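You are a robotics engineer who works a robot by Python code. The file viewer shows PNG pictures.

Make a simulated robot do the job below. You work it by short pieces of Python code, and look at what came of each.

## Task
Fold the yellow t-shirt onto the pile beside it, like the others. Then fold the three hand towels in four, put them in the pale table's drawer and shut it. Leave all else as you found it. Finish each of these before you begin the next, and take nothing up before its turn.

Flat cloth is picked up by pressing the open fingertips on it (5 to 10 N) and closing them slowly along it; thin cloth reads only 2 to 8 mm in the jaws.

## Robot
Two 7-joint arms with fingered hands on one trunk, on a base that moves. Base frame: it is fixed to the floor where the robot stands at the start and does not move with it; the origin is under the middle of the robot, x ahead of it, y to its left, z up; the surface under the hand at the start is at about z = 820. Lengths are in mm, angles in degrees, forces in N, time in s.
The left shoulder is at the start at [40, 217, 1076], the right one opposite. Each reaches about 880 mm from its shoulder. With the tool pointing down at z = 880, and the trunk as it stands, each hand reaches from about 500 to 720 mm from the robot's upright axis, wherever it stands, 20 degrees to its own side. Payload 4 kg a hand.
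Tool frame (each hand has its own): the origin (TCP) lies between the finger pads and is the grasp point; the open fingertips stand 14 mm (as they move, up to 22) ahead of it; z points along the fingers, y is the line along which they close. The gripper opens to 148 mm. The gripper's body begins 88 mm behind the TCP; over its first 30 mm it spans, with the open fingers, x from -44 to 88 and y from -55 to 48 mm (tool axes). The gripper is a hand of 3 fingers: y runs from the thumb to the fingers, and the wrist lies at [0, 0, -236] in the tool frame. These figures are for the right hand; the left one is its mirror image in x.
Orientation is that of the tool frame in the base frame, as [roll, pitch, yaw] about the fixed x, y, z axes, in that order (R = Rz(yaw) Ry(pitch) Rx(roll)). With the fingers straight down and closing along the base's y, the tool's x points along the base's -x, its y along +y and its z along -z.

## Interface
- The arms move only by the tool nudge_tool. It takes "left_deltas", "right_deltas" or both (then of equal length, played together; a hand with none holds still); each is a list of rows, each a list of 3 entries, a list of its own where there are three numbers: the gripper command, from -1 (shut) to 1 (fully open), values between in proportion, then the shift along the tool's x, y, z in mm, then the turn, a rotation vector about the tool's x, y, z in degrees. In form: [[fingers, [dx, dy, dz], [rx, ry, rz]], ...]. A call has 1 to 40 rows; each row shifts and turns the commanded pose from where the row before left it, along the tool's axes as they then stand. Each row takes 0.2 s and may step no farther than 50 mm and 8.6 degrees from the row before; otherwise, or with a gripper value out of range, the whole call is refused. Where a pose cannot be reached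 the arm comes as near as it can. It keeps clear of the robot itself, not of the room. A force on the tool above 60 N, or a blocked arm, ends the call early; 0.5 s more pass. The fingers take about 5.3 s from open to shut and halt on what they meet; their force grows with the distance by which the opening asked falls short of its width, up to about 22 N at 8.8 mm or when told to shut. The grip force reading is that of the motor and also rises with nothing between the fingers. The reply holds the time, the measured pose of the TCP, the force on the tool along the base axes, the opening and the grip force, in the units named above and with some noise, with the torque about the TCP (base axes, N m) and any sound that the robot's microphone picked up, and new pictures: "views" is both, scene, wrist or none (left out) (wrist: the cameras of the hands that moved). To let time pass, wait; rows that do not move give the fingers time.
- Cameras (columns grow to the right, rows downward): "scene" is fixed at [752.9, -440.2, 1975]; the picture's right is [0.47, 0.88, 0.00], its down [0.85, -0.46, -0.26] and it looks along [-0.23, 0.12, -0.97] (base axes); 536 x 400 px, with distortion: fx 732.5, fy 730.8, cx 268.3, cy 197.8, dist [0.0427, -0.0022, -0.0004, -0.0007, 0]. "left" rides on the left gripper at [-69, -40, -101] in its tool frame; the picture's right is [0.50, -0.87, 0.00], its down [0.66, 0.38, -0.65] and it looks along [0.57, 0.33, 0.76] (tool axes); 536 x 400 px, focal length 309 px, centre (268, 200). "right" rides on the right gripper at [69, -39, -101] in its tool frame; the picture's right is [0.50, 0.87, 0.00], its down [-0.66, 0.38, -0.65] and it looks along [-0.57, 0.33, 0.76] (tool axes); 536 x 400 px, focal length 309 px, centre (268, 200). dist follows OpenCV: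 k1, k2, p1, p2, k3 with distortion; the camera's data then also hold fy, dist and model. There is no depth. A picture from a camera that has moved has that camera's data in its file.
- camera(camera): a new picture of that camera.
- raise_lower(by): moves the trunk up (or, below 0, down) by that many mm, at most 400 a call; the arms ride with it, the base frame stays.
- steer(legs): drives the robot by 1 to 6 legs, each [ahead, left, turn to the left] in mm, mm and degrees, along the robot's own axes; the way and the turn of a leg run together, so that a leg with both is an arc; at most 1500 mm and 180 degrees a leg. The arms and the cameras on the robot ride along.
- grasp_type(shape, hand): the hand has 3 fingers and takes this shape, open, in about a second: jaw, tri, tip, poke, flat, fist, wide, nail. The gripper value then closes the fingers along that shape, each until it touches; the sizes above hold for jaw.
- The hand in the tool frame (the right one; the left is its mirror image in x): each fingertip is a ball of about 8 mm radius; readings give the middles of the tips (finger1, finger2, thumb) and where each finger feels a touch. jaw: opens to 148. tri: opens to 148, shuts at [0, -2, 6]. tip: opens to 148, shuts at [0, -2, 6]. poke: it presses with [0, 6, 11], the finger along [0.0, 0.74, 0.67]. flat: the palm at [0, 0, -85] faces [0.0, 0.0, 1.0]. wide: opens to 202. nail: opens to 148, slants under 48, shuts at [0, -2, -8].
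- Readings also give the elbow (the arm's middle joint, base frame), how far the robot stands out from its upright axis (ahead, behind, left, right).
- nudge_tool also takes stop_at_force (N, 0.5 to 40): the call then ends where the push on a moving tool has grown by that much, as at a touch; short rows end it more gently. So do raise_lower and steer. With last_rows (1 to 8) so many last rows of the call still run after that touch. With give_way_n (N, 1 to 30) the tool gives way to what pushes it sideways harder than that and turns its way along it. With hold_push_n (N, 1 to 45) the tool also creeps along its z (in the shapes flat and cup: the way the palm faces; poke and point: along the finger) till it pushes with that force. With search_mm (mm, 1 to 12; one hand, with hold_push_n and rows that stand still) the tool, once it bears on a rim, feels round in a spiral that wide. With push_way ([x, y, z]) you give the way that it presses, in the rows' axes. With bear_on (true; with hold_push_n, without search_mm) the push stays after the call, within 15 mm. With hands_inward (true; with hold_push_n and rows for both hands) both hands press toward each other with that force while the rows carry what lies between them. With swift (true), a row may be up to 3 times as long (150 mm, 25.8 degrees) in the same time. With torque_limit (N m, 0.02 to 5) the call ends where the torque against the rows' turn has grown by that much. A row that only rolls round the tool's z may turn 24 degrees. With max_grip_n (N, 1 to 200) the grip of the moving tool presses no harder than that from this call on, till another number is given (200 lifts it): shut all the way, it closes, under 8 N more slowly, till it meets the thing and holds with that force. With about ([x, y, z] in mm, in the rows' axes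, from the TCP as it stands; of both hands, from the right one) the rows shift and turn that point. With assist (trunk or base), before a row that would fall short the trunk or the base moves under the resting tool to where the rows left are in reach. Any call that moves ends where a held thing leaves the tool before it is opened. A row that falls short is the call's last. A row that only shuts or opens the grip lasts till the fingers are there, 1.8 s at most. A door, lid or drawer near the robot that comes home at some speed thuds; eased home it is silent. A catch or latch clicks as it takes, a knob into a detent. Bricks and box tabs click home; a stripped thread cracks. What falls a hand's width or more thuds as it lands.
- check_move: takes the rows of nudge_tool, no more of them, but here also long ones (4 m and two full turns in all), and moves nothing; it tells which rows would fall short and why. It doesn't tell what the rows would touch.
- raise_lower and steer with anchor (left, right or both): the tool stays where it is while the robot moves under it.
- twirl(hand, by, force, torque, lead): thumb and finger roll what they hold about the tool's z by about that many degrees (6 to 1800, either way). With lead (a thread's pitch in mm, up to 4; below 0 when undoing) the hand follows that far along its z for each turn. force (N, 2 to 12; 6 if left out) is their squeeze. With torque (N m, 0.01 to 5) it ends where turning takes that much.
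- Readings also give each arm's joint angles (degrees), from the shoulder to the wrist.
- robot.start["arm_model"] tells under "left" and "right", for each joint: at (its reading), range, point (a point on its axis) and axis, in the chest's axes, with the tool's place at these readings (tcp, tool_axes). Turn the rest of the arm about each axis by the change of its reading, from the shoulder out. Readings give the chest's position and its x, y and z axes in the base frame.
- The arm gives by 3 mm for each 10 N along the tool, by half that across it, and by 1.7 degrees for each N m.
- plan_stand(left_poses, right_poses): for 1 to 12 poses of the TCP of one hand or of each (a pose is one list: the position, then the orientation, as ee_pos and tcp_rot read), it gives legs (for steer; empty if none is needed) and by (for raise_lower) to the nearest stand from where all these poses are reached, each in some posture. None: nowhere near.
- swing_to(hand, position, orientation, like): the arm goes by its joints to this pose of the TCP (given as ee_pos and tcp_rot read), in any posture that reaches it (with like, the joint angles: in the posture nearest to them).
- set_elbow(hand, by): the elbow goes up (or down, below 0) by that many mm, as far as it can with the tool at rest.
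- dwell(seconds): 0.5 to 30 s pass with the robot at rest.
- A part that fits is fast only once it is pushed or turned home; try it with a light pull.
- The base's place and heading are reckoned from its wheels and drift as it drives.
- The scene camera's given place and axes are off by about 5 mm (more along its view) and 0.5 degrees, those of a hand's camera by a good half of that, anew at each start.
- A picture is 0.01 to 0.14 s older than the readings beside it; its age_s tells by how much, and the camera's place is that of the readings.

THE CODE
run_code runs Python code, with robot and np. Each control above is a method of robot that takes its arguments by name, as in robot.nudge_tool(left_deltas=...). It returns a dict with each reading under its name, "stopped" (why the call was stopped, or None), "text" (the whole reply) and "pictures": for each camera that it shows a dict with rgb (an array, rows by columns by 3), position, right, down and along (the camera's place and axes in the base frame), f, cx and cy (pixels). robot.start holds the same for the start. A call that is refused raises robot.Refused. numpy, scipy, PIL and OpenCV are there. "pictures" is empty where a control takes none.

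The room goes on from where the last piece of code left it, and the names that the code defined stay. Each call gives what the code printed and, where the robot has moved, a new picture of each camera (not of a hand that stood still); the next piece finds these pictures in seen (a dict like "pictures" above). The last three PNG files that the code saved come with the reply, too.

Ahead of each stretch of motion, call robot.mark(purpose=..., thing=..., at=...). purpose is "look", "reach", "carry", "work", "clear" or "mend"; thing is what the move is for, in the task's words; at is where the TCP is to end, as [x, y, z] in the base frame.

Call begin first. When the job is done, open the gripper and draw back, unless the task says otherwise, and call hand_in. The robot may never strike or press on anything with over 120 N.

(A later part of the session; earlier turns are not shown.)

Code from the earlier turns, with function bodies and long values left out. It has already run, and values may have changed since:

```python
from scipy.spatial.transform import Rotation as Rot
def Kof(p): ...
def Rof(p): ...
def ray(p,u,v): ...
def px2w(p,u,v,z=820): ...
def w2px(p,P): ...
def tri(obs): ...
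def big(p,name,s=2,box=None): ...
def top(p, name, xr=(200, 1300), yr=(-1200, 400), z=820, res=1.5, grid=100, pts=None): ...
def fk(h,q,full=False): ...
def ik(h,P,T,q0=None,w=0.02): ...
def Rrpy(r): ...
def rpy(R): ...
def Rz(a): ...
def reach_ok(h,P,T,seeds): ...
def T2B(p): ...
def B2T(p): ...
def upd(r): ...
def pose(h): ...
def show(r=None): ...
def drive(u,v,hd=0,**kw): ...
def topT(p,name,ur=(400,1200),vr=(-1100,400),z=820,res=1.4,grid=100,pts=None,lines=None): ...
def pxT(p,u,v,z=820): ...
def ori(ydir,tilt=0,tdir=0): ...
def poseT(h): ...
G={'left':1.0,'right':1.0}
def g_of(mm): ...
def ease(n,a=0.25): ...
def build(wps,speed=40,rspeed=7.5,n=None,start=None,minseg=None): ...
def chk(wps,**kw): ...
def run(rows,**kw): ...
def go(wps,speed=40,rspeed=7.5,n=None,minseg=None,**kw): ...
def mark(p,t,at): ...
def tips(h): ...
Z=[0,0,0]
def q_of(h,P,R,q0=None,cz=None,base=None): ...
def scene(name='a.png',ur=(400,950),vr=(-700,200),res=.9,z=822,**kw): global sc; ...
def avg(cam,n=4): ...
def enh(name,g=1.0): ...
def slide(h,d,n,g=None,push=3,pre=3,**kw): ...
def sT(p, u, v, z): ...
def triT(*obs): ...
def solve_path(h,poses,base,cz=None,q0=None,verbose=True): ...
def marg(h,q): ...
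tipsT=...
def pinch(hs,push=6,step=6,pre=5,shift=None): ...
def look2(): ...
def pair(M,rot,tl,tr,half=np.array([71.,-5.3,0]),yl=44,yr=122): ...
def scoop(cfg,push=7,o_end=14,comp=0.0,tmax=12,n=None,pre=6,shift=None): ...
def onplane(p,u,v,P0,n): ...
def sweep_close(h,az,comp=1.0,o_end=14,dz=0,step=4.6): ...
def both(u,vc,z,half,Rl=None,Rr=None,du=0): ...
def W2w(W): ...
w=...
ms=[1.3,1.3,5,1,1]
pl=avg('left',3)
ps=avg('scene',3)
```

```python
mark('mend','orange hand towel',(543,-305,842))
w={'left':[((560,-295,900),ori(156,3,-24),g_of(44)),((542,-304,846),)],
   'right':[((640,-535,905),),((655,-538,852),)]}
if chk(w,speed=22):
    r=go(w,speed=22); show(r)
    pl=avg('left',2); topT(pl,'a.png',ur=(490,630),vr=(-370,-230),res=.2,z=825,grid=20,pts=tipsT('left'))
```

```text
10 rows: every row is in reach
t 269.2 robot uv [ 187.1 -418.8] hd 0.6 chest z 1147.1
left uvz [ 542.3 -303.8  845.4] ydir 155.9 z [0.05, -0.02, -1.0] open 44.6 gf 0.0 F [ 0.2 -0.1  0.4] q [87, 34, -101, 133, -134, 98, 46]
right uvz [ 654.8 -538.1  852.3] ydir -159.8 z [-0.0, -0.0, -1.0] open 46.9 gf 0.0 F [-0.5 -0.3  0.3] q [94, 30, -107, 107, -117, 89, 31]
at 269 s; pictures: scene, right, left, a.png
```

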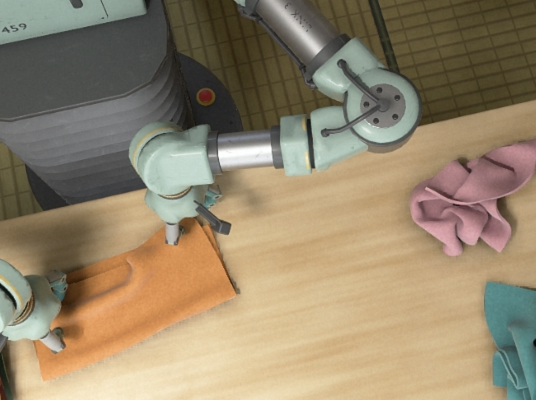

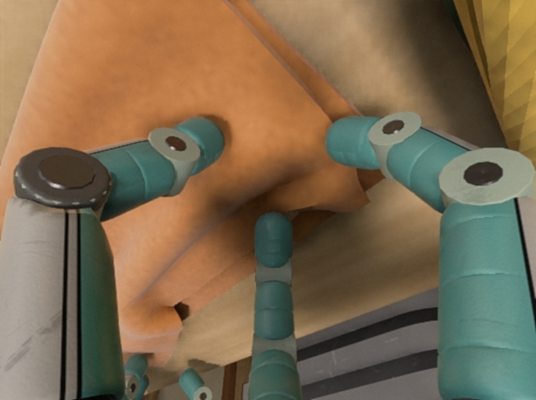

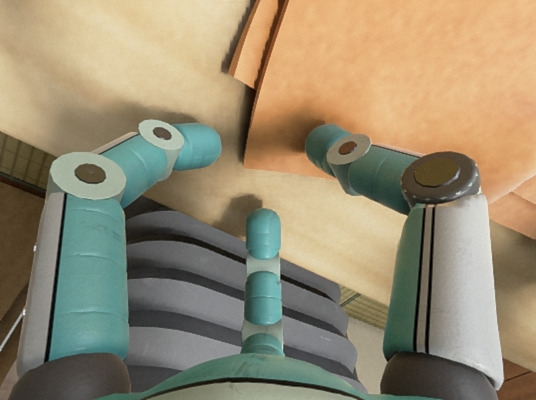

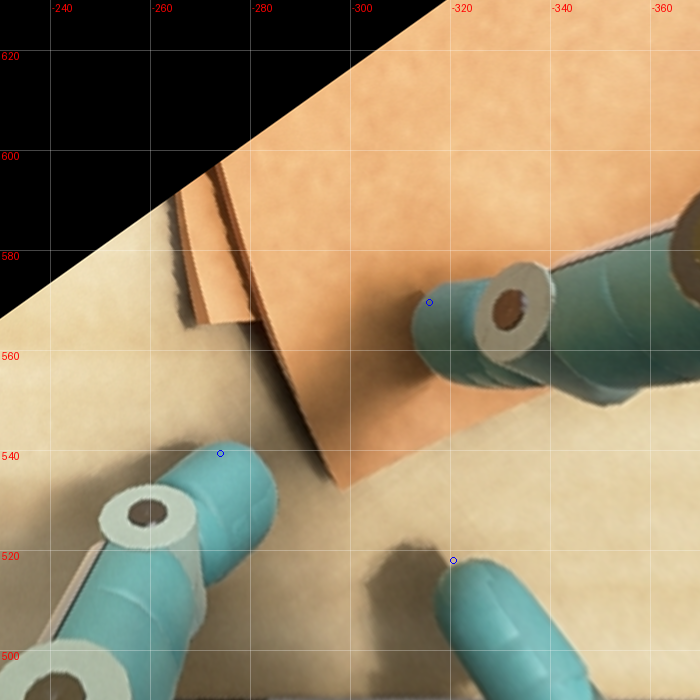

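```python
def scoop(cfg,push=7,o_end=14,comp=0.0,tmax=12,n=None,pre=6,shift=None,hold=()):
    rows={}
    om=max((G[h]+1)*74 for h in cfg); n=n or int(np.ceil((om-o_end)/4.6))
    for h,(yd,t0,az) in cfg.items():
        P,Rn=poseT(h); o0=(G[h]+1)*74; r0=o0/2.0+9.5; R=ori(yd,t0,az)
        d=np.array((shift or {}).get(h,(0,0,0)),float)
        rr=[[G[h],(Rn.T@d).tolist(),np.degrees(Rot.from_matrix(Rn.T@R).as_rotvec()).tolist()]]+[[G[h],Z,Z]]*(pre-1)
        e=np.array([np.cos(np.radians(az)),np.sin(np.radians(az)),0]); rp=r0
        for o in np.linspace(o0,o_end,n+1)[1:]:
            r1=o/2.0+9.5
            t=min(tmax,np.degrees(np.arcsin(min(.9,r0*np.sin(np.radians(t0))/r1))))
            R1=ori(yd,t,az)
            rr.append([g_of(o),(R.T@(e*(rp-r1)*comp)).tolist(),np.degrees(Rot.from_matrix(R.T@R1).as_rotvec()).tolist()]); R=R1; rp=r1
        rows[h]=rr+[[-1,Z,Z]]*3
    N=len(next(iter(rows.values())))
    for h in hold:
        P,Rn=poseT(h); d=np.array((shift or {}).get(h,(0,0,0)),float)
        rows[h]=[[G[h],(Rn.T@d).tolist(),Z]]+[[G[h],Z,Z]]*(N-1)
    return run(rows,hold_push_n=push)
r=scoop({'left':(156,4,-24)},push=4,comp=0.8,pre=5,tmax=9,shift={'left':(-2,0,-5),'right':(0,0,-9)},hold=['right']); show(r)
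big(avg('left',2),'a.png',3,(100,20,440,300))
```

```text
t 273.0 robot uv [ 187.1 -418.8] hd 0.6 chest z 1147.1
left uvz [ 552.1 -309.3  834.2] ydir 156.2 z [0.13, -0.05, -0.99] open 17.7 gf 21.8 F [-1.2 -0.4  4.3] q [85, 34, -102, 134, -141, 97, 49]
right uvz [ 655.  -537.2  841.2] ydir -159.8 z [-0.0, -0.0, -1.0] open 45.1 gf 0.1 F [-0.7 -0.4  4.1] q [93, 29, -108, 106, -118, 88, 31]
at 273 s; pictures: scene, right, left, a.png
```

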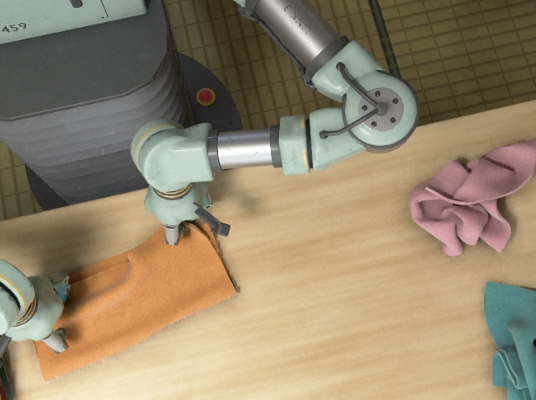

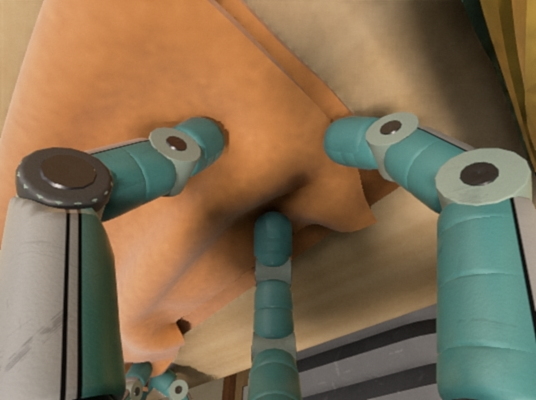

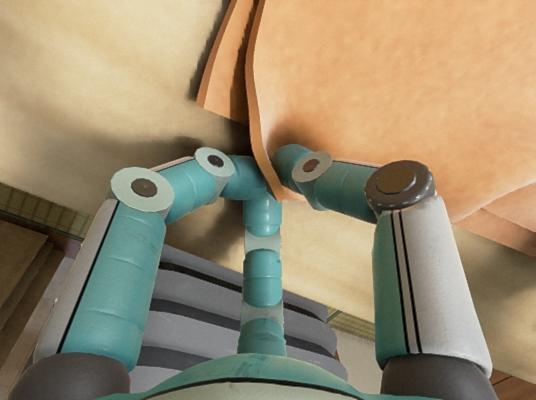

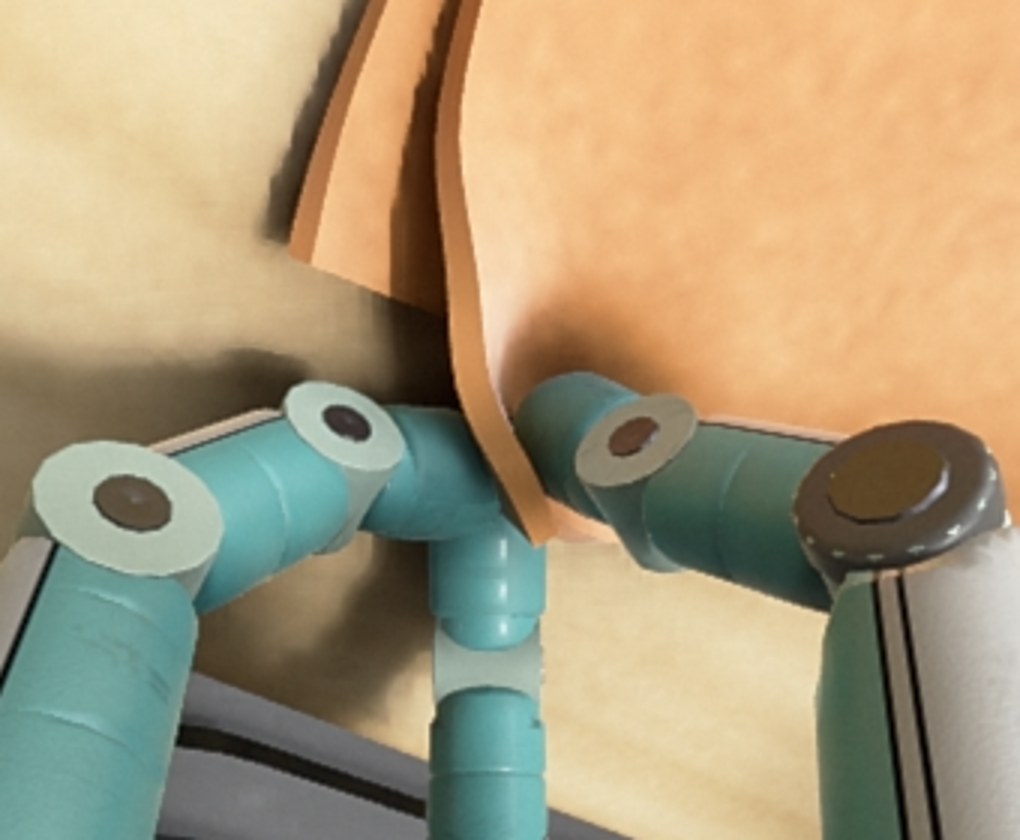

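```python
w={'left':[((558,-309,856),),((610,-308,898),),((695,-312,912),ori(156,6,0)),((650,-300,895),),((606,-290,865),),((590,-286,845),ori(152,10,-20))]}
if chk(w,speed=20):
    r=go(w,speed=20); show(r); scene(res=.55,ur=(450,900),vr=(-620,-150),z=824,grid=50)
```

```text
19 rows: every row is in reach
t 277.4 robot uv [ 187.1 -418.8] hd 0.6 chest z 1147.1
left uvz [ 590.  -285.9  844.1] ydir 151.8 z [0.16, -0.06, -0.99] open 16.6 gf 21.3 F [ 0.1 -0.4 -0.4] q [88, 38, -102, 130, -138, 93, 38]
right uvz [ 655.  -537.2  840.8] ydir -159.8 z [-0.0, -0.0, -1.0] open 47.4 gf 0.0 F [-1.4 -0.3  3.3] q [93, 29, -108, 106, -118, 88, 31]
at 277 s; pictures: scene, left, a.png
```

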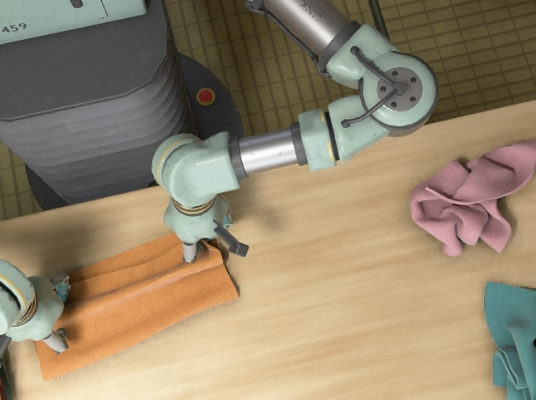

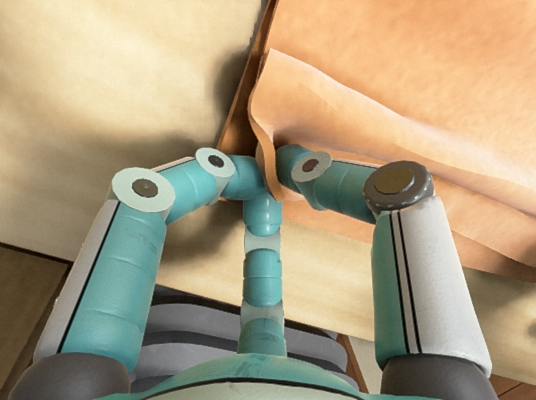

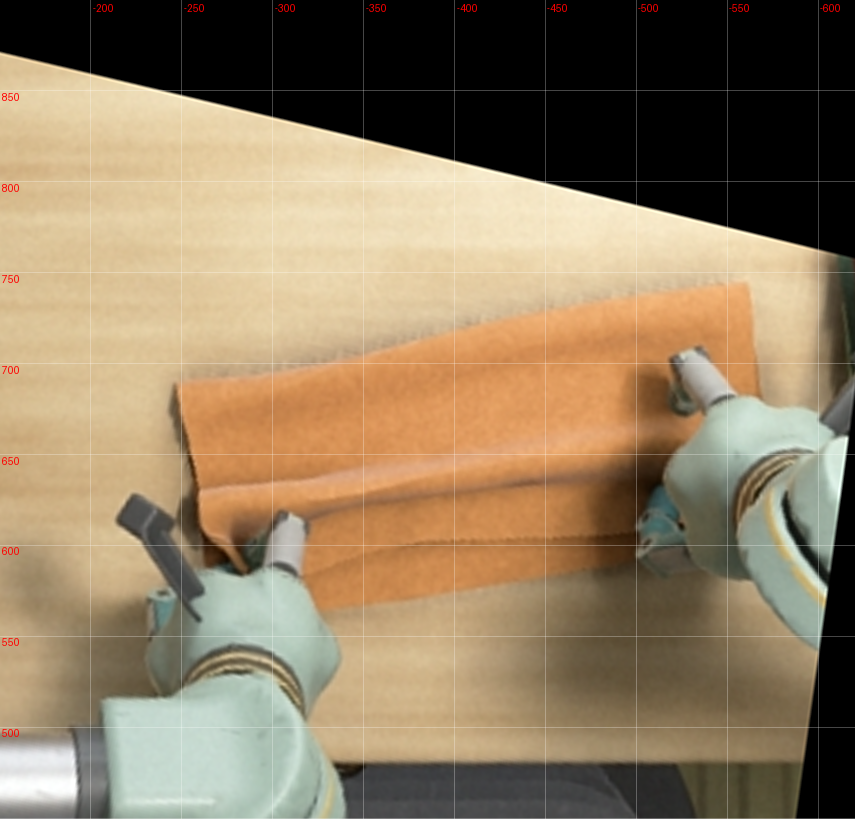

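```python
print(poseT('left'), poseT('right'))
print(G)
```

```text
(array([ 590. , -285.9,  844.1]), array([[-0.5, -0.9,  0.2],
       [-0.9,  0.5, -0.1],
       [-0. , -0.2, -1. ]])) (array([ 655. , -537.2,  840.8]), array([[ 0.3, -0.9, -0. ],
       [-0.9, -0.3, -0. ],
       [ 0. ,  0. , -1. ]]))
{'left': -1.0, 'right': -0.3783783783783784}
at 277 s; pictures: none, as the robot has not moved
```

```python
sc=avg('scene',4); topT(sc,'a.png',ur=(450,900),vr=(-680,-150),res=.6,z=825,grid=50); enh('a.png')
pl=avg('left',3); big(pl,'b.png',1.8)
pr=avg('right',3); big(pr,'c.png',1.8)
```

```text
at 277 s; pictures: a.png, b.png, c.png
```

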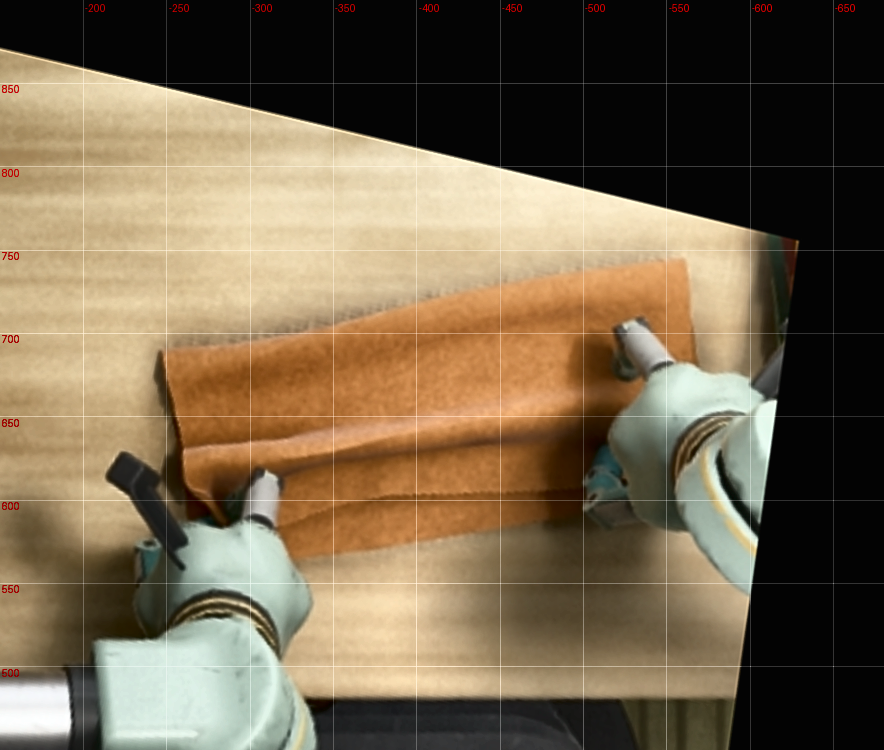

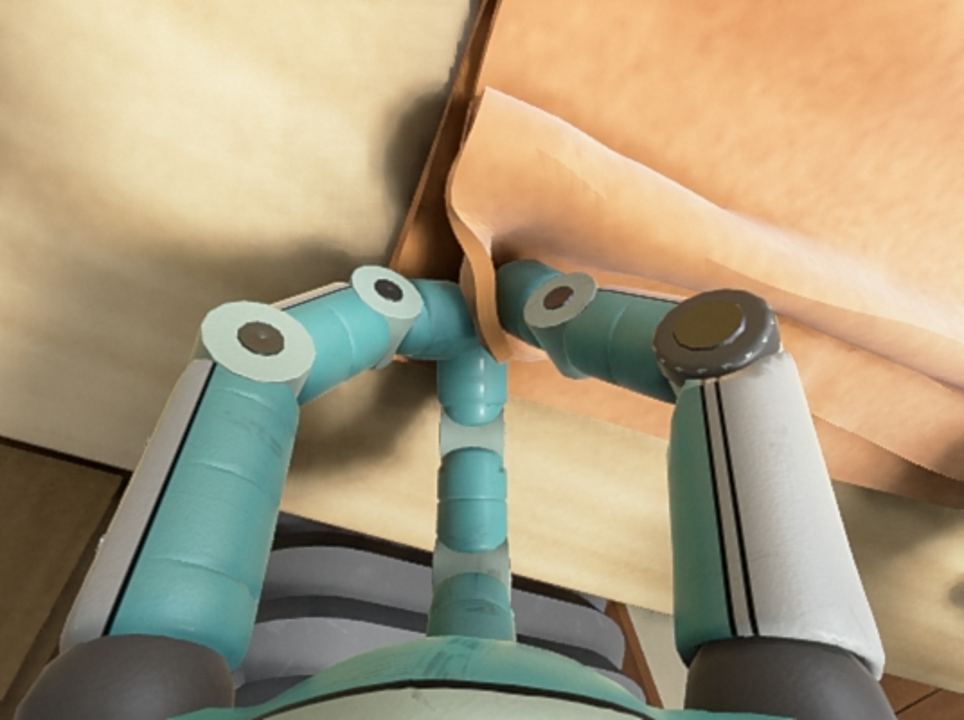

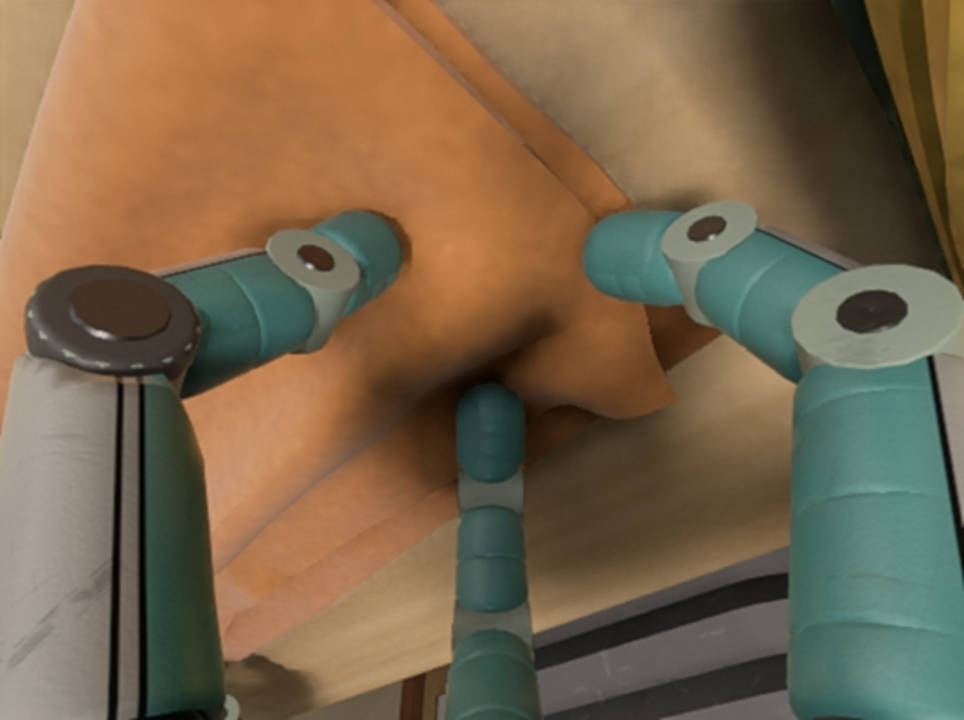

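```python
P,R=poseT('left')
tgt=P+np.array([-24,1,0])
mark('work','orange hand towel',tgt)
r=go({'left':[(tgt,None,None)]},speed=6); show(r)
sc=avg('scene',3); topT(sc,'a.png',ur=(450,900),vr=(-680,-150),res=.6,z=825,grid=50); enh('a.png')
pl=avg('left',2); big(pl,'b.png',1.8)
```

```text
t 278.8 robot uv [ 187.1 -418.8] hd 0.6 chest z 1147.1
left uvz [ 566.3 -284.9  844. ] ydir 151.8 z [0.16, -0.06, -0.99] open 16.6 gf 22.0 F [-0.2  0.1  0.1] q [87, 39, -103, 135, -141, 95, 42]
right uvz [ 655.1 -536.9  841.2] ydir -159.8 z [-0.0, -0.0, -1.0] open 45.3 gf 0.1 F [-0.8 -0.3  4.4] q [93, 29, -108, 106, -118, 88, 31]
at 279 s; pictures: scene, left, a.png, b.png
```

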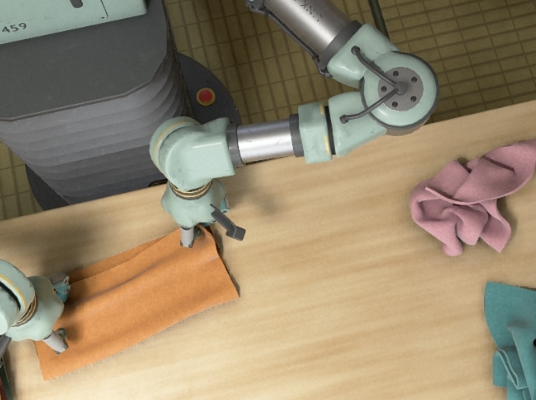

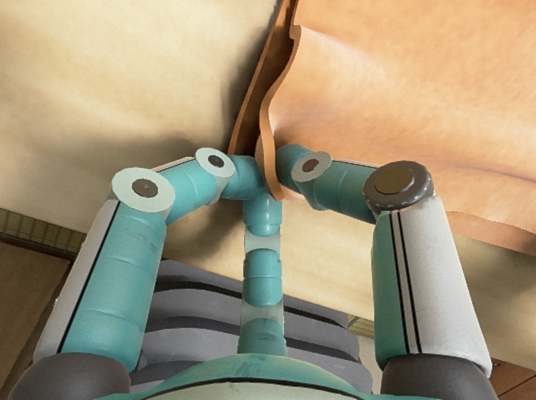

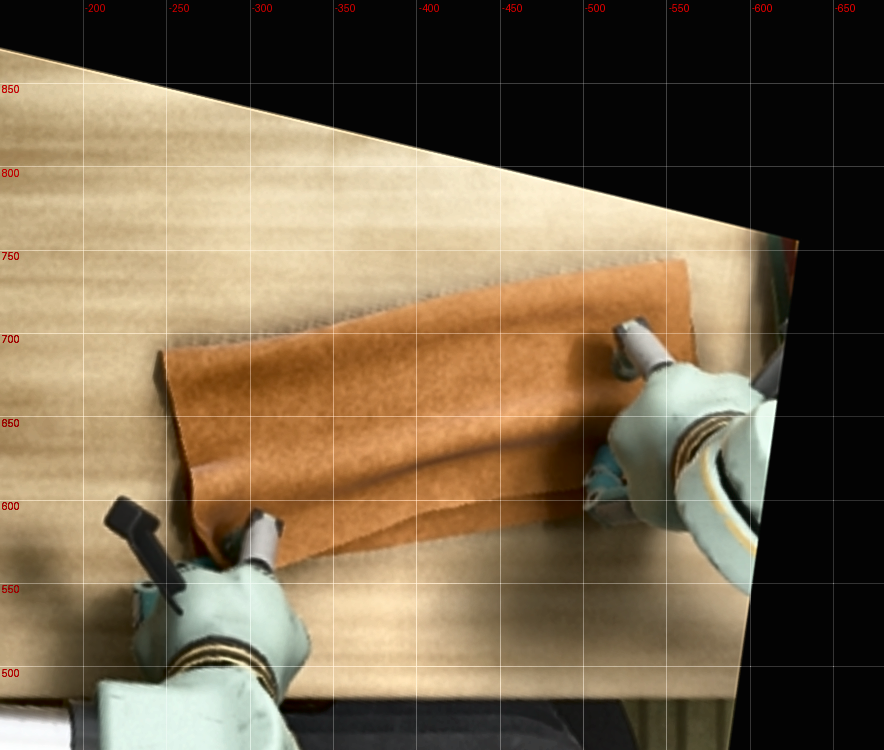

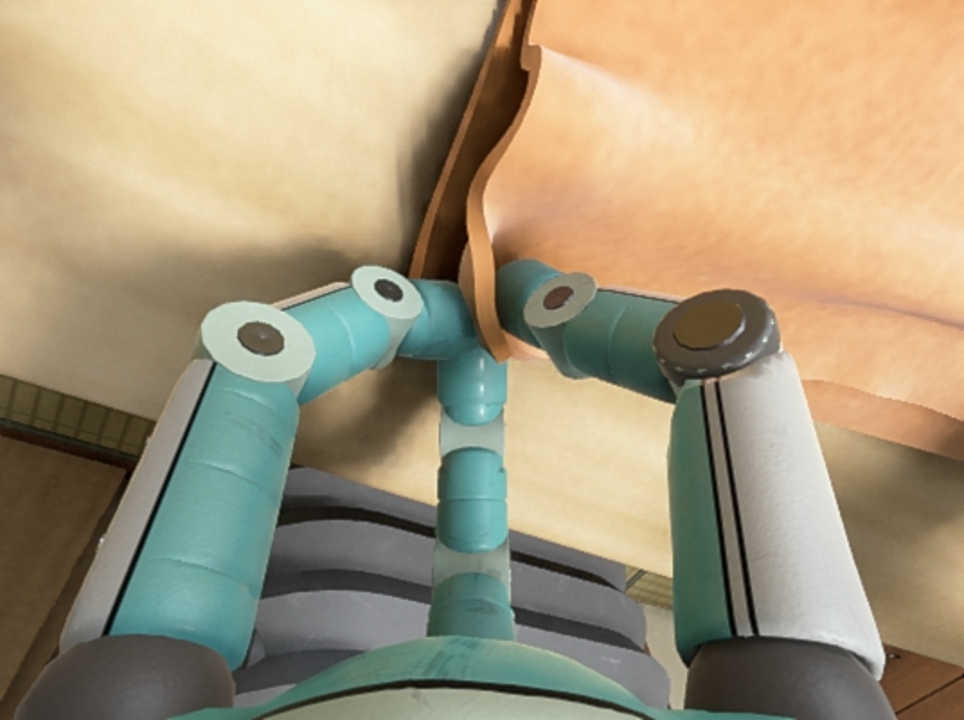

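```python
def rotax(az,deg):
    # rotation that leans a downward z toward azimuth az
    ax=np.array([np.sin(np.radians(az)),-np.cos(np.radians(az)),0]); return Rot.from_rotvec(ax*np.radians(deg)).as_matrix()
def E(az): return np.array([np.cos(np.radians(az)),np.sin(np.radians(az)),0.])
def foldpath(P0,R0,az,L,phis,tilts,z0=836):
    out=[]
    for (s,z),t in zip(phis,tilts):
        out.append((np.r_[(np.array(P0)+E(az)*s)[:2],z],rotax(az+180,t)@R0))
    return out
Pl0=np.array([679,-263,838.]); Pr0=np.array([570,-285,838.])
Rl0=ori(185,15,-115); Rr0=ori(135,15,-45)
prof=[(0,838),(30,910),(100,960),(170,960),(230,925),(265,885)]
tl=[0,0,15,35,50,55]
for base in [(187,-419,0),(187,-500,0),(180,-400,-25),(180,-330,-35)]:
    print('BASE',base)
    solve_path('left',foldpath(Pl0,Rl0,-81,0,prof,tl),base)
    solve_path('right',foldpath(Pr0,Rr0,-81,0,prof,tl),base)
```

```text
BASE (187, -419, 0)
left [ 679. -263.  838.] [  79   39  -88   95 -114   94   31] err 0.0 0.0 elbow [ 525.5    5.3 1090.4]
left [ 683.7 -292.6  910. ] [  86   35  -86   95 -111  100   33] err 0.0 0.0 elbow [ 542.4  -13.5 1130.1]
left [ 694.6 -361.8  960. ] [  96   16  -91   81 -117  118   32] err 0.0 0.0 elbow [ 584.8 -127.7 1184. ]
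left [ 705.6 -430.9  960. ] [ 101  -11 -109   48 -119  134   14] err 0.0 0.0 elbow [ 575.4 -300.  1204.3]
left [ 715.  -490.2  925. ] [  90  -21  -98   37 -162  160   -6] err 42.5 5.8 elbow [ 557.7 -358.7 1144. ]
left [ 720.5 -524.7  885. ] [  85  -21  -98   41 -162  156    2] err 74.8 10.4 elbow [ 556.5 -358.8 1119.2]
right [ 570. -285.  838.] [  83  -14  -99   90 -144  118  111] err 0.0 0.0 elbow [ 571.5 -515.  1104.1]
right [ 574.7 -314.6  910. ] [  90   -9  -92   98 -141  125  107] err 0.0 0.0 elbow [ 583.3 -545.8 1150.5]
right [ 585.6 -383.8  960. ] [  89   11  -80  115 -136  119  109] err 0.0 0.0 elbow [ 591.6 -673.6 1148.5]
right [ 596.6 -452.9  960. ] [  74   32  -65  125 -130  106  103] err 0.0 0.0 elbow [ 541.8 -806.5 1075.3]
right [ 606.  -512.2  925. ] [  56   47  -53  123 -117   88   89] err 0.0 0.0 elbow [ 458.3 -886.1 1018.2]
right [ 611.5 -546.7  885. ] [  48   53  -52  118 -108   78   79] err 0.0 0.0 elbow [ 416.5 -912.5 1005.4]
BASE (187, -500, 0)
left [ 679. -263.  838.] [  80   48  -90   93 -111   94   20] err 0.0 0.0 elbow [ 491.2  -30.9 1101.1]
left [ 683.7 -292.6  910. ] [  87   45  -88   95 -110  102   23] err 0.0 0.0 elbow [ 507.2  -44.6 1135.9]
left [ 694.6 -361.8  960. ] [  96   27  -91   87 -119  120   26] err 0.0 0.0 elbow [ 564.6 -141.4 1180.7]
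left [ 705.6 -430.9  960. ] [ 100    3 -105   65 -124  134   18] err 0.0 0.0 elbow [ 588.9 -289.8 1207.2]
left [ 715.  -490.2  925. ] [  90  -21 -108   27 -161  162  -19] err 3.3 0.5 elbow [ 558.2 -438.6 1140.4]
left [ 720.5 -524.7  885. ] [  86  -21 -105   33 -162  158   -9] err 33.4 4.6 elbow [ 556.6 -439.  1116.9]
right [ 570. -285.  838.] [  75  -21  -90   79 -159  127   98] err 21.7 3.2 elbow [ 546.5 -555.4 1063.3]
right [ 574.7 -314.6  910. ] [  88  -21  -90   80 -146  128  100] err 3.4 0.5 elbow [ 557.4 -555.2 1137.7]
right [ 585.6 -383.8  960. ] [  86   -2  -78  103 -144  125  105] err 0.0 0.0 elbow [ 591.  -670.8 1133.5]
right [ 596.6 -452.9  960. ] [  72   18  -63  119 -141  114  104] err 0.0 0.0 elbow [ 571.  -799.4 1053.8]
right [ 606.  -512.2  925. ] [  55   33  -52  122 -130   97   96] err 0.0 0.0 elbow [ 502.4 -891.2  983.3]
right [ 611.5 -546.7  885. ] [  46   39  -48  119 -124   87   87] err 0.0 0.0 elbow [ 456.3 -925.9  956.1]
BASE (180, -400, -25)
left [ 679. -263.  838.] [  82   73  -96  115 -110   81   46] err 0.0 0.0 elbow [ 575.    32.6 1124.6]
left [ 683.7 -292.6  910. ] [  90   69  -92  116 -108   93   47] err 0.0 0.0 elbow [ 591.    15.6 1145.8]
left [ 694.6 -361.8  960. ] [ 101   49  -98  104 -111  112   50] err 0.0 0.0 elbow [ 652.   -98.  1194.6]
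left [ 705.6 -430.9  960. ] [ 103   24 -108   80 -115  129   40] err 0.0 0.0 elbow [ 667.6 -250.8 1216.6]
left [ 715.  -490.2  925. ] [  98    0 -125   46 -117  143   17] err 0.0 0.0 elbow [ 628.5 -395.3 1181.2]
left [ 720.5 -524.7  885. ] [  85  -16 -132   11 -138  162  -17] err 10.4 1.3 elbow [ 569.3 -472.1 1098.9]
right [ 570. -285.  838.] [  71  -21  -91   93 -162  123   88] err 51.1 7.7 elbow [ 476.2 -599.3 1040.9]
right [ 574.7 -314.6  910. ] [  88  -21  -90   94 -143  118   94] err 36.0 5.4 elbow [ 492.4 -606.6 1137.5]
right [ 585.6 -383.8  960. ] [  89  -11  -81   97 -136  115   90] err 0.0 0.0 elbow [ 488.  -668.9 1148.6]
right [ 596.6 -452.9  960. ] [  79    7  -71  103 -125  103   83] err 0.0 0.0 elbow [ 445.9 -779.3 1087.4]
right [ 606.  -512.2  925. ] [  67   18  -64   98 -115   94   69] err 0.0 0.0 elbow [ 390.8 -832.4 1024.9]
right [ 611.5 -546.7  885. ] [  62   22  -64   92 -110   91   59] err 0.0 0.0 elbow [ 364.2 -845.8  998.4]
BASE (180, -330, -35)
left [ 679. -263.  838.] [  80   78  -96  121 -112   78   59] err 0.0 0.0 elbow [ 625.5   53.3 1126.3]
left [ 683.7 -292.6  910. ] [  88   74  -90  121 -110   91   59] err 0.0 0.0 elbow [ 640.9   33.5 1143.2]
left [ 694.6 -361.8  960. ] [ 100   53  -97  107 -111  112   58] err 0.0 0.0 elbow [ 692.9  -89.4 1189. ]
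left [ 705.6 -430.9  960. ] [ 102   28 -107   79 -114  130   45] err 0.0 0.0 elbow [ 693.  -243.1 1210.8]
left [ 715.  -490.2  925. ] [  97    2 -127   40 -116  145   16] err 0.0 0.0 elbow [ 633.1 -390.4 1174. ]
left [ 720.5 -524.7  885. ] [  86  -10 -135   11 -131  162  -12] err 18.7 2.4 elbow [ 578.  -447.4 1101. ]
right [ 570. -285.  838.] [  71  -21  -92   96 -162  122   82] err 42.7 6.5 elbow [ 437.3 -577.8 1041.6]
right [ 574.7 -314.6  910. ] [  88  -21  -90   96 -144  118   86] err 28.9 4.3 elbow [ 451.7 -587.7 1135.7]
right [ 585.6 -383.8  960. ] [  91  -11  -82   96 -131  111   81] err 0.0 0.0 elbow [ 435.3 -651.9 1156.9]
right [ 596.6 -452.9  960. ] [  81    5  -73   94 -119  101   69] err 0.0 0.0 elbow [ 386.1 -739.7 1101.6]
right [ 606.  -512.2  925. ] [  72   13  -68   84 -109   98   51] err 0.0 0.0 elbow [ 345.  -771.4 1046.5]
right [ 611.5 -546.7  885. ] [  68   14  -68   75 -105   97   39] err 0.0 0.0 elbow [ 331.2 -775.2 1024.4]
at 279 s; pictures: none, as the robot has not moved
```

```python
prof=[(0,838),(30,910),(100,960),(170,960),(230,925),(265,885)]
tl=[0,0,15,35,50,55]
for name,(pl_,rl_,pr_,rr_) in {'Lnear':(Pr0,ori(255,15,-45),Pl0,ori(305,15,-115)),'Lfar':(Pl0,Rl0,Pr0,Rr0)}.items():
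    print('=====',name)
    for base,sl in [((187,-419,0),slice(0,3)),((187,-560,0),slice(3,6))]:
        print('BASE',base)
        solve_path('left',foldpath(pl_,rl_,-81,0,prof,tl)[sl],base)
        solve_path('right',foldpath(pr_,rr_,-81,0,prof,tl)[sl],base)
```

```text
===== Lnear
BASE (187, -419, 0)
left [ 570. -285.  838.] [  52   40  -61  135 -161  122  114] err 0.0 0.0 elbow [468.9  16.7 977.1]
left [ 574.7 -314.6  910. ] [  63   34  -59  135 -157  134  115] err 0.0 0.0 elbow [ 518.9  -18.9 1019. ]
left [ 585.6 -383.8  960. ] [  84   15  -74  119 -153  144  118] err 0.0 0.0 elbow [ 586.6 -133.4 1118.5]
right [ 679. -263.  838.] [  80  -21  -90   45 -141  122 -101] err 17.8 2.7 elbow [ 553.  -474.3 1093.5]
right [ 683.7 -292.6  910. ] [  89  -21  -90   42 -139  131 -109] err 1.3 0.2 elbow [ 557.5 -474.2 1141.5]
right [ 694.6 -361.8  960. ] [  88    0  -77   67 -135  130 -105] err 0.0 0.0 elbow [ 592.7 -604.7 1143.4]
BASE (187, -560, 0)
left [ 596.6 -452.9  960. ] [ 100   16  -97  114 -136  136  119] err 0.0 0.0 elbow [ 581.9 -270.3 1207.7]
left [ 606.  -512.2  925. ] [  97   -3 -105   94 -144  148  106] err 0.0 0.0 elbow [ 589.  -389.2 1182.4]
left [ 611.5 -546.7  885. ] [  89  -11 -107   81 -159  159   93] err 0.0 0.0 elbow [ 579.6 -441.4 1134.8]
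right [ 705.6 -430.9  960. ] [ 94   0 -93  60 -91  92 -97] err 0.0 0.0 elbow [ 591.3 -741.3 1176.1]
right [ 715.  -490.2  925. ] [  87   14  -92   69  -80   80 -104] err 0.0 0.0 elbow [ 588.2 -835.5 1129.1]
right [ 720.5 -524.7  885. ] [  81   19  -92   68  -76   77 -113] err 0.0 0.0 elbow [ 578.3 -865.6 1095.5]
===== Lfar
BASE (187, -419, 0)
left [ 679. -263.  838.] [  79   39  -88   95 -114   94   31] err 0.0 0.0 elbow [ 525.5    5.3 1090.4]
left [ 683.7 -292.6  910. ] [  86   35  -86   95 -111  100   33] err 0.0 0.0 elbow [ 542.4  -13.5 1130.1]
left [ 694.6 -361.8  960. ] [  96   16  -91   81 -117  118   32] err 0.0 0.0 elbow [ 584.8 -127.7 1184. ]
right [ 570. -285.  838.] [  83  -14  -99   90 -144  118  111] err 0.0 0.0 elbow [ 571.5 -515.  1104.1]
right [ 574.7 -314.6  910. ] [  90   -9  -92   98 -141  125  107] err 0.0 0.0 elbow [ 583.3 -545.8 1150.5]
right [ 585.6 -383.8  960. ] [  89   11  -80  115 -136  119  109] err 0.0 0.0 elbow [ 591.6 -673.6 1148.5]
BASE (187, -560, 0)
left [ 705.6 -430.9  960. ] [ 103   11 -109   73 -120  129   19] err 0.0 0.0 elbow [ 583.7 -296.1 1220.5]
left [ 715.  -490.2  925. ] [  98  -11 -124   47 -122  138    6] err 0.0 0.0 elbow [ 579.8 -434.8 1183.8]
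left [ 720.5 -524.7  885. ] [  85  -21 -111   24 -162  158  -18] err 6.3 0.9 elbow [ 556.2 -498.2 1109. ]
right [ 596.6 -452.9  960. ] [  86   12  -80  112 -127   92  120] err 0.0 0.0 elbow [ 590.  -822.6 1127.8]
right [ 606.  -512.2  925. ] [  72   29  -75  119 -123   76  114] err 0.0 0.0 elbow [ 545.9 -928.5 1053.9]
right [ 611.5 -546.7  885. ] [  64   37  -74  118 -118   66  106] err 0.0 0.0 elbow [ 509.5 -970.4 1021.5]
at 279 s; pictures: none, as the robot has not moved
```

```python
Pl,Rl=poseT('left'); Pr,Rr=poseT('right')
mark('clear','orange hand towel',Pl+[-8,4,8])
# open a little while giving way outward
rows=build({'left':[(Pl+[-7,4,5],None,g_of(36))],'right':[(Pr+[0,0,25],None,G['right'])]},n=6)
r=run(rows); 
wl=[(Pl+[-12,8,50],None,g_of(50)),((630,-250,915),ori(170,10,-90),g_of(56)),((684,-252,895),ori(185,10,-120),g_of(56))]
wr=[(Pr+[-10,15,60],ori(190,0,0),g_of(56)),((590,-440,920),ori(160,5,-45),g_of(60)),((556,-296,895),ori(135,10,-40),g_of(62))]
print(chk({'left':wl,'right':wr},speed=40))
show(r)
```

```text
11 rows: every row is in reach
True
t 280.4 robot uv [ 187.1 -418.8] hd 0.6 chest z 1147.1
left uvz [ 558.9 -280.7  848.4] ydir 151.8 z [0.16, -0.06, -0.99] open 37.3 gf 0.1 F [ 0.1  0.  -0.3] q [88, 40, -102, 137, -141, 96, 43]
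right uvz [ 655.  -537.1  864.4] ydir -159.8 z [-0.0, -0.0, -1.0] open 46.0 gf 0.1 F [ 0.2  0.4 -0.2] q [96, 30, -107, 107, -116, 90, 30]
at 280 s; pictures: scene, right, left
```

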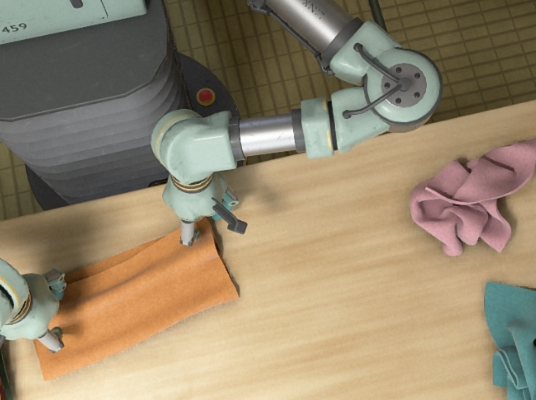

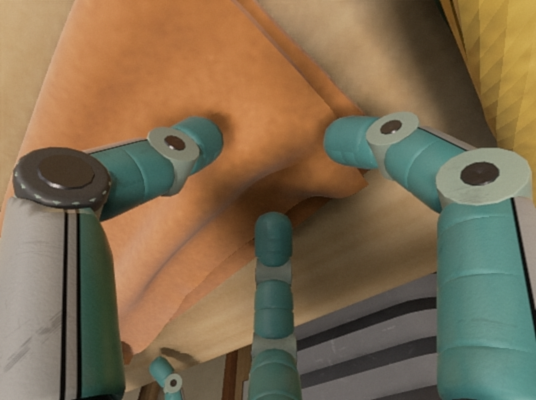

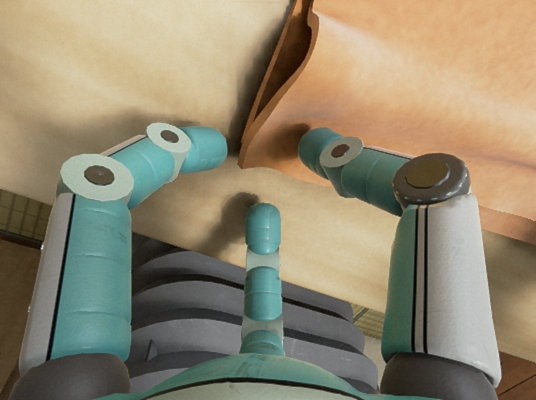

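```python
p0=avg('left',2)
print('top corner',pxT(p0,243,166,826),'left edge',pxT(p0,275,60,823))
mark('reach','orange hand towel',(684,-252,895))
r=go({'left':wl,'right':wr},speed=40); show(r)
sc=avg('scene',3); topT(sc,'a.png',ur=(450,900),vr=(-680,-150),res=.6,z=825,grid=50); enh('a.png')
pl=avg('left',2); pr=avg('right',2)
topT(pl,'b.png',ur=(500,760),vr=(-420,-180),res=.35,z=825,grid=20)
topT(pr,'c.png',ur=(500,760),vr=(-420,-180),res=.35,z=825,grid=20)
```

```text
top corner [ 551.9 -274.8  826. ] left edge [ 599.  -263.9  823. ]
t 283.9 robot uv [ 187.1 -418.8] hd 0.6 chest z 1150.3
left uvz [ 683.9 -251.7  894.8] ydir -175.4 z [-0.09, -0.16, -0.98] open 55.7 gf 0.0 F [ 0.   0.3 -0.5] q [90, 39, -93, 97, -112, 98, 32]
right uvz [ 555.8 -295.7  895.1] ydir 134.6 z [0.13, -0.11, -0.98] open 60.5 gf 0.0 F [-0.  -0.3  0.6] q [93, -10, -97, 99, -130, 111, 119]
at 284 s; pictures: scene, right, left, a.png, b.png, c.png
```

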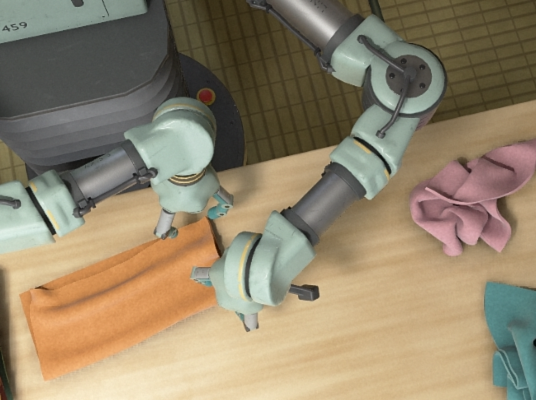

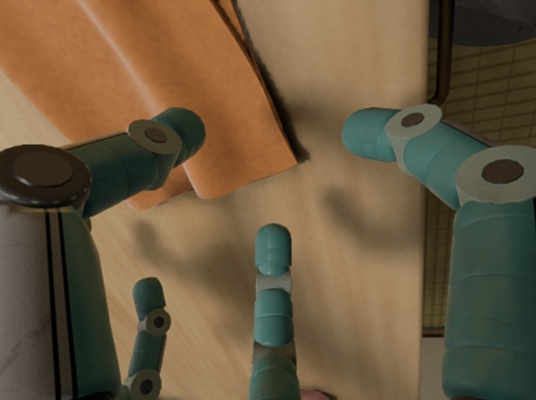

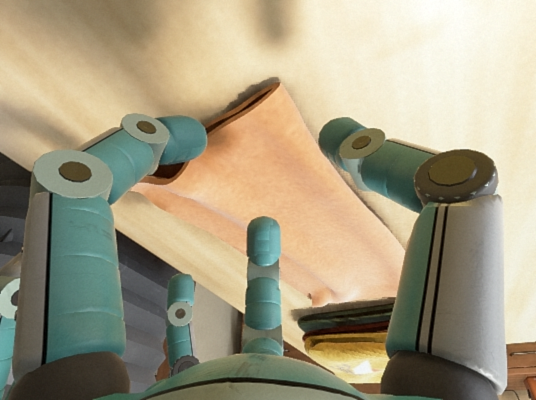

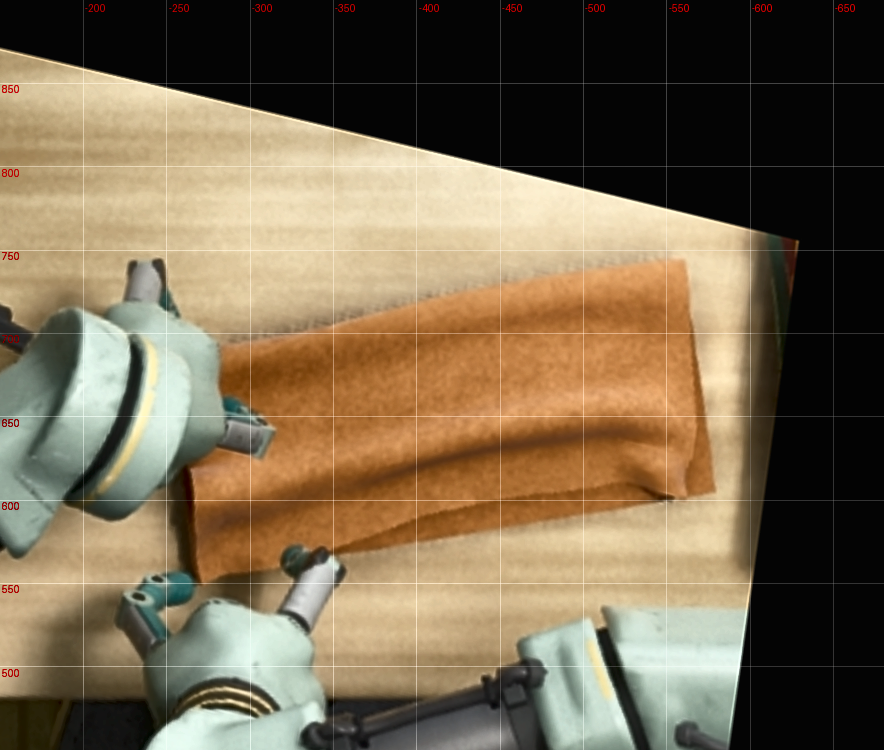

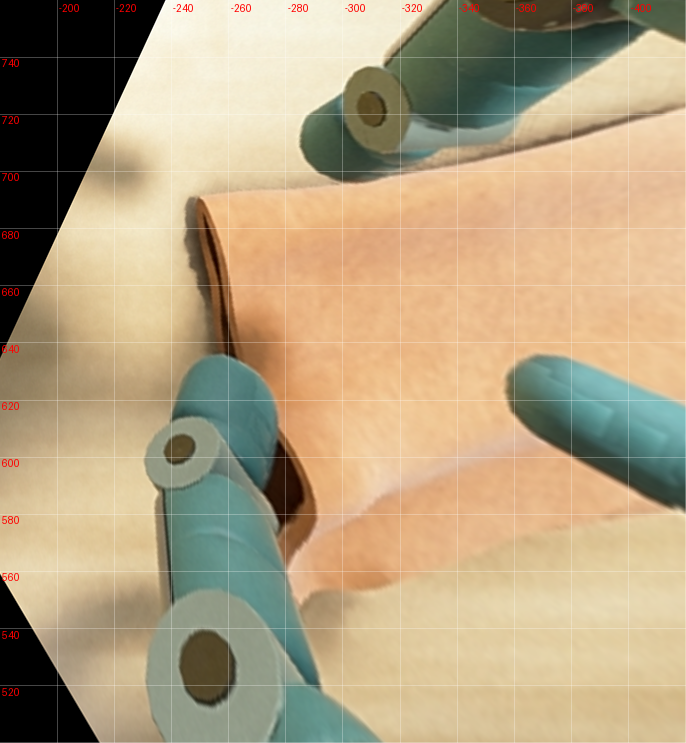

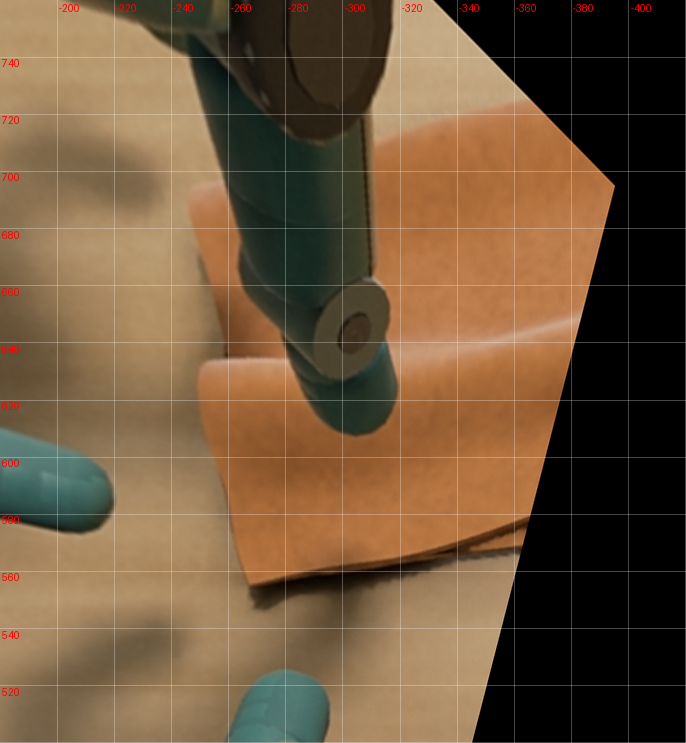

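```python
o=120; r_=o/2+9
def tipxy(P,yd,o): return [np.round((np.array(P)+E(a)*(o/2+9))[:2]) for a in (yd-60,yd+60,yd+180)]
PL=np.array([697,-331,848.]); PR=np.array([548,-352,848.])
print(tipxy(PL,190,o),tipxy(PR,132,o))
w={'left':[(PL+[0,8,22],ori(190,3,190),g_of(o)),(PL,None,None)],'right':[(PR+[0,6,22],ori(132,3,12),g_of(o)),(PR,None,None)]}
ok=chk(w,speed=12)
```

```text
[array([ 653., -278.]), array([ 673., -396.]), array([ 765., -319.])] [array([ 569., -286.]), array([ 481., -366.]), array([ 594., -403.])]
11 rows: every row is in reach
at 284 s; pictures: scene
```

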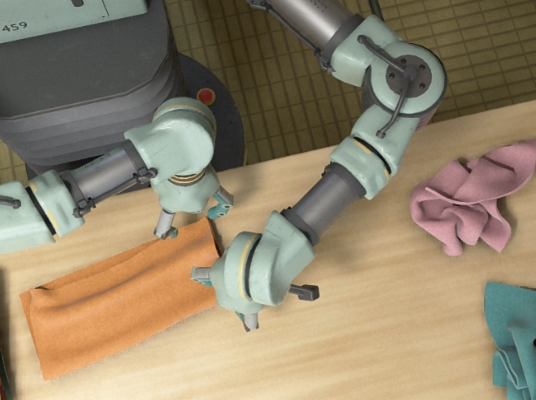

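```python
PL=np.array([697,-331,849.]); PR=np.array([553,-352,849.])
w={'left':[(PL+[0,8,22],ori(190,2,190),g_of(o)),(PL,None,None)],'right':[(PR+[0,6,22],ori(136,1,16),g_of(o)),(PR,None,None)]}
if chk(w,speed=10):
    mark('reach','orange hand towel',PL)
    r=go(w,speed=10); show(r)
    print(tipsT('left'),tipsT('right'))
    sc=avg('scene',3); topT(sc,'a.png',ur=(450,900),vr=(-680,-150),res=.6,z=825,grid=50); enh('a.png')
```

```text
12 rows: every row is in reach
t 286.8 robot uv [ 187.1 -418.8] hd 0.6 chest z 1150.3
left uvz [ 697.1 -331.4  849.4] ydir -170.2 z [-0.03, -0.0, -1.0] open 120.5 gf 0.1 F [ 0.2  0.1 -0.5] q [87, 23, -98, 92, -121, 98, 49]
right uvz [ 553.1 -353.4  849. ] ydir 136.0 z [0.01, 0.0, -1.0] open 117.5 gf 0.0 F [ 0.4 -0.2  0.5] q [85, 4, -96, 109, -131, 103, 118]
[[ 653.  -279.   844.5]
 [ 673.1 -395.4  844.2]
 [ 763.3 -320.3  841.4]] [[ 487.7 -372.6  841.9]
 [ 569.3 -287.1  843.1]
 [ 600.4 -399.8  843.3]]
at 287 s; pictures: scene, right, left, a.png
```

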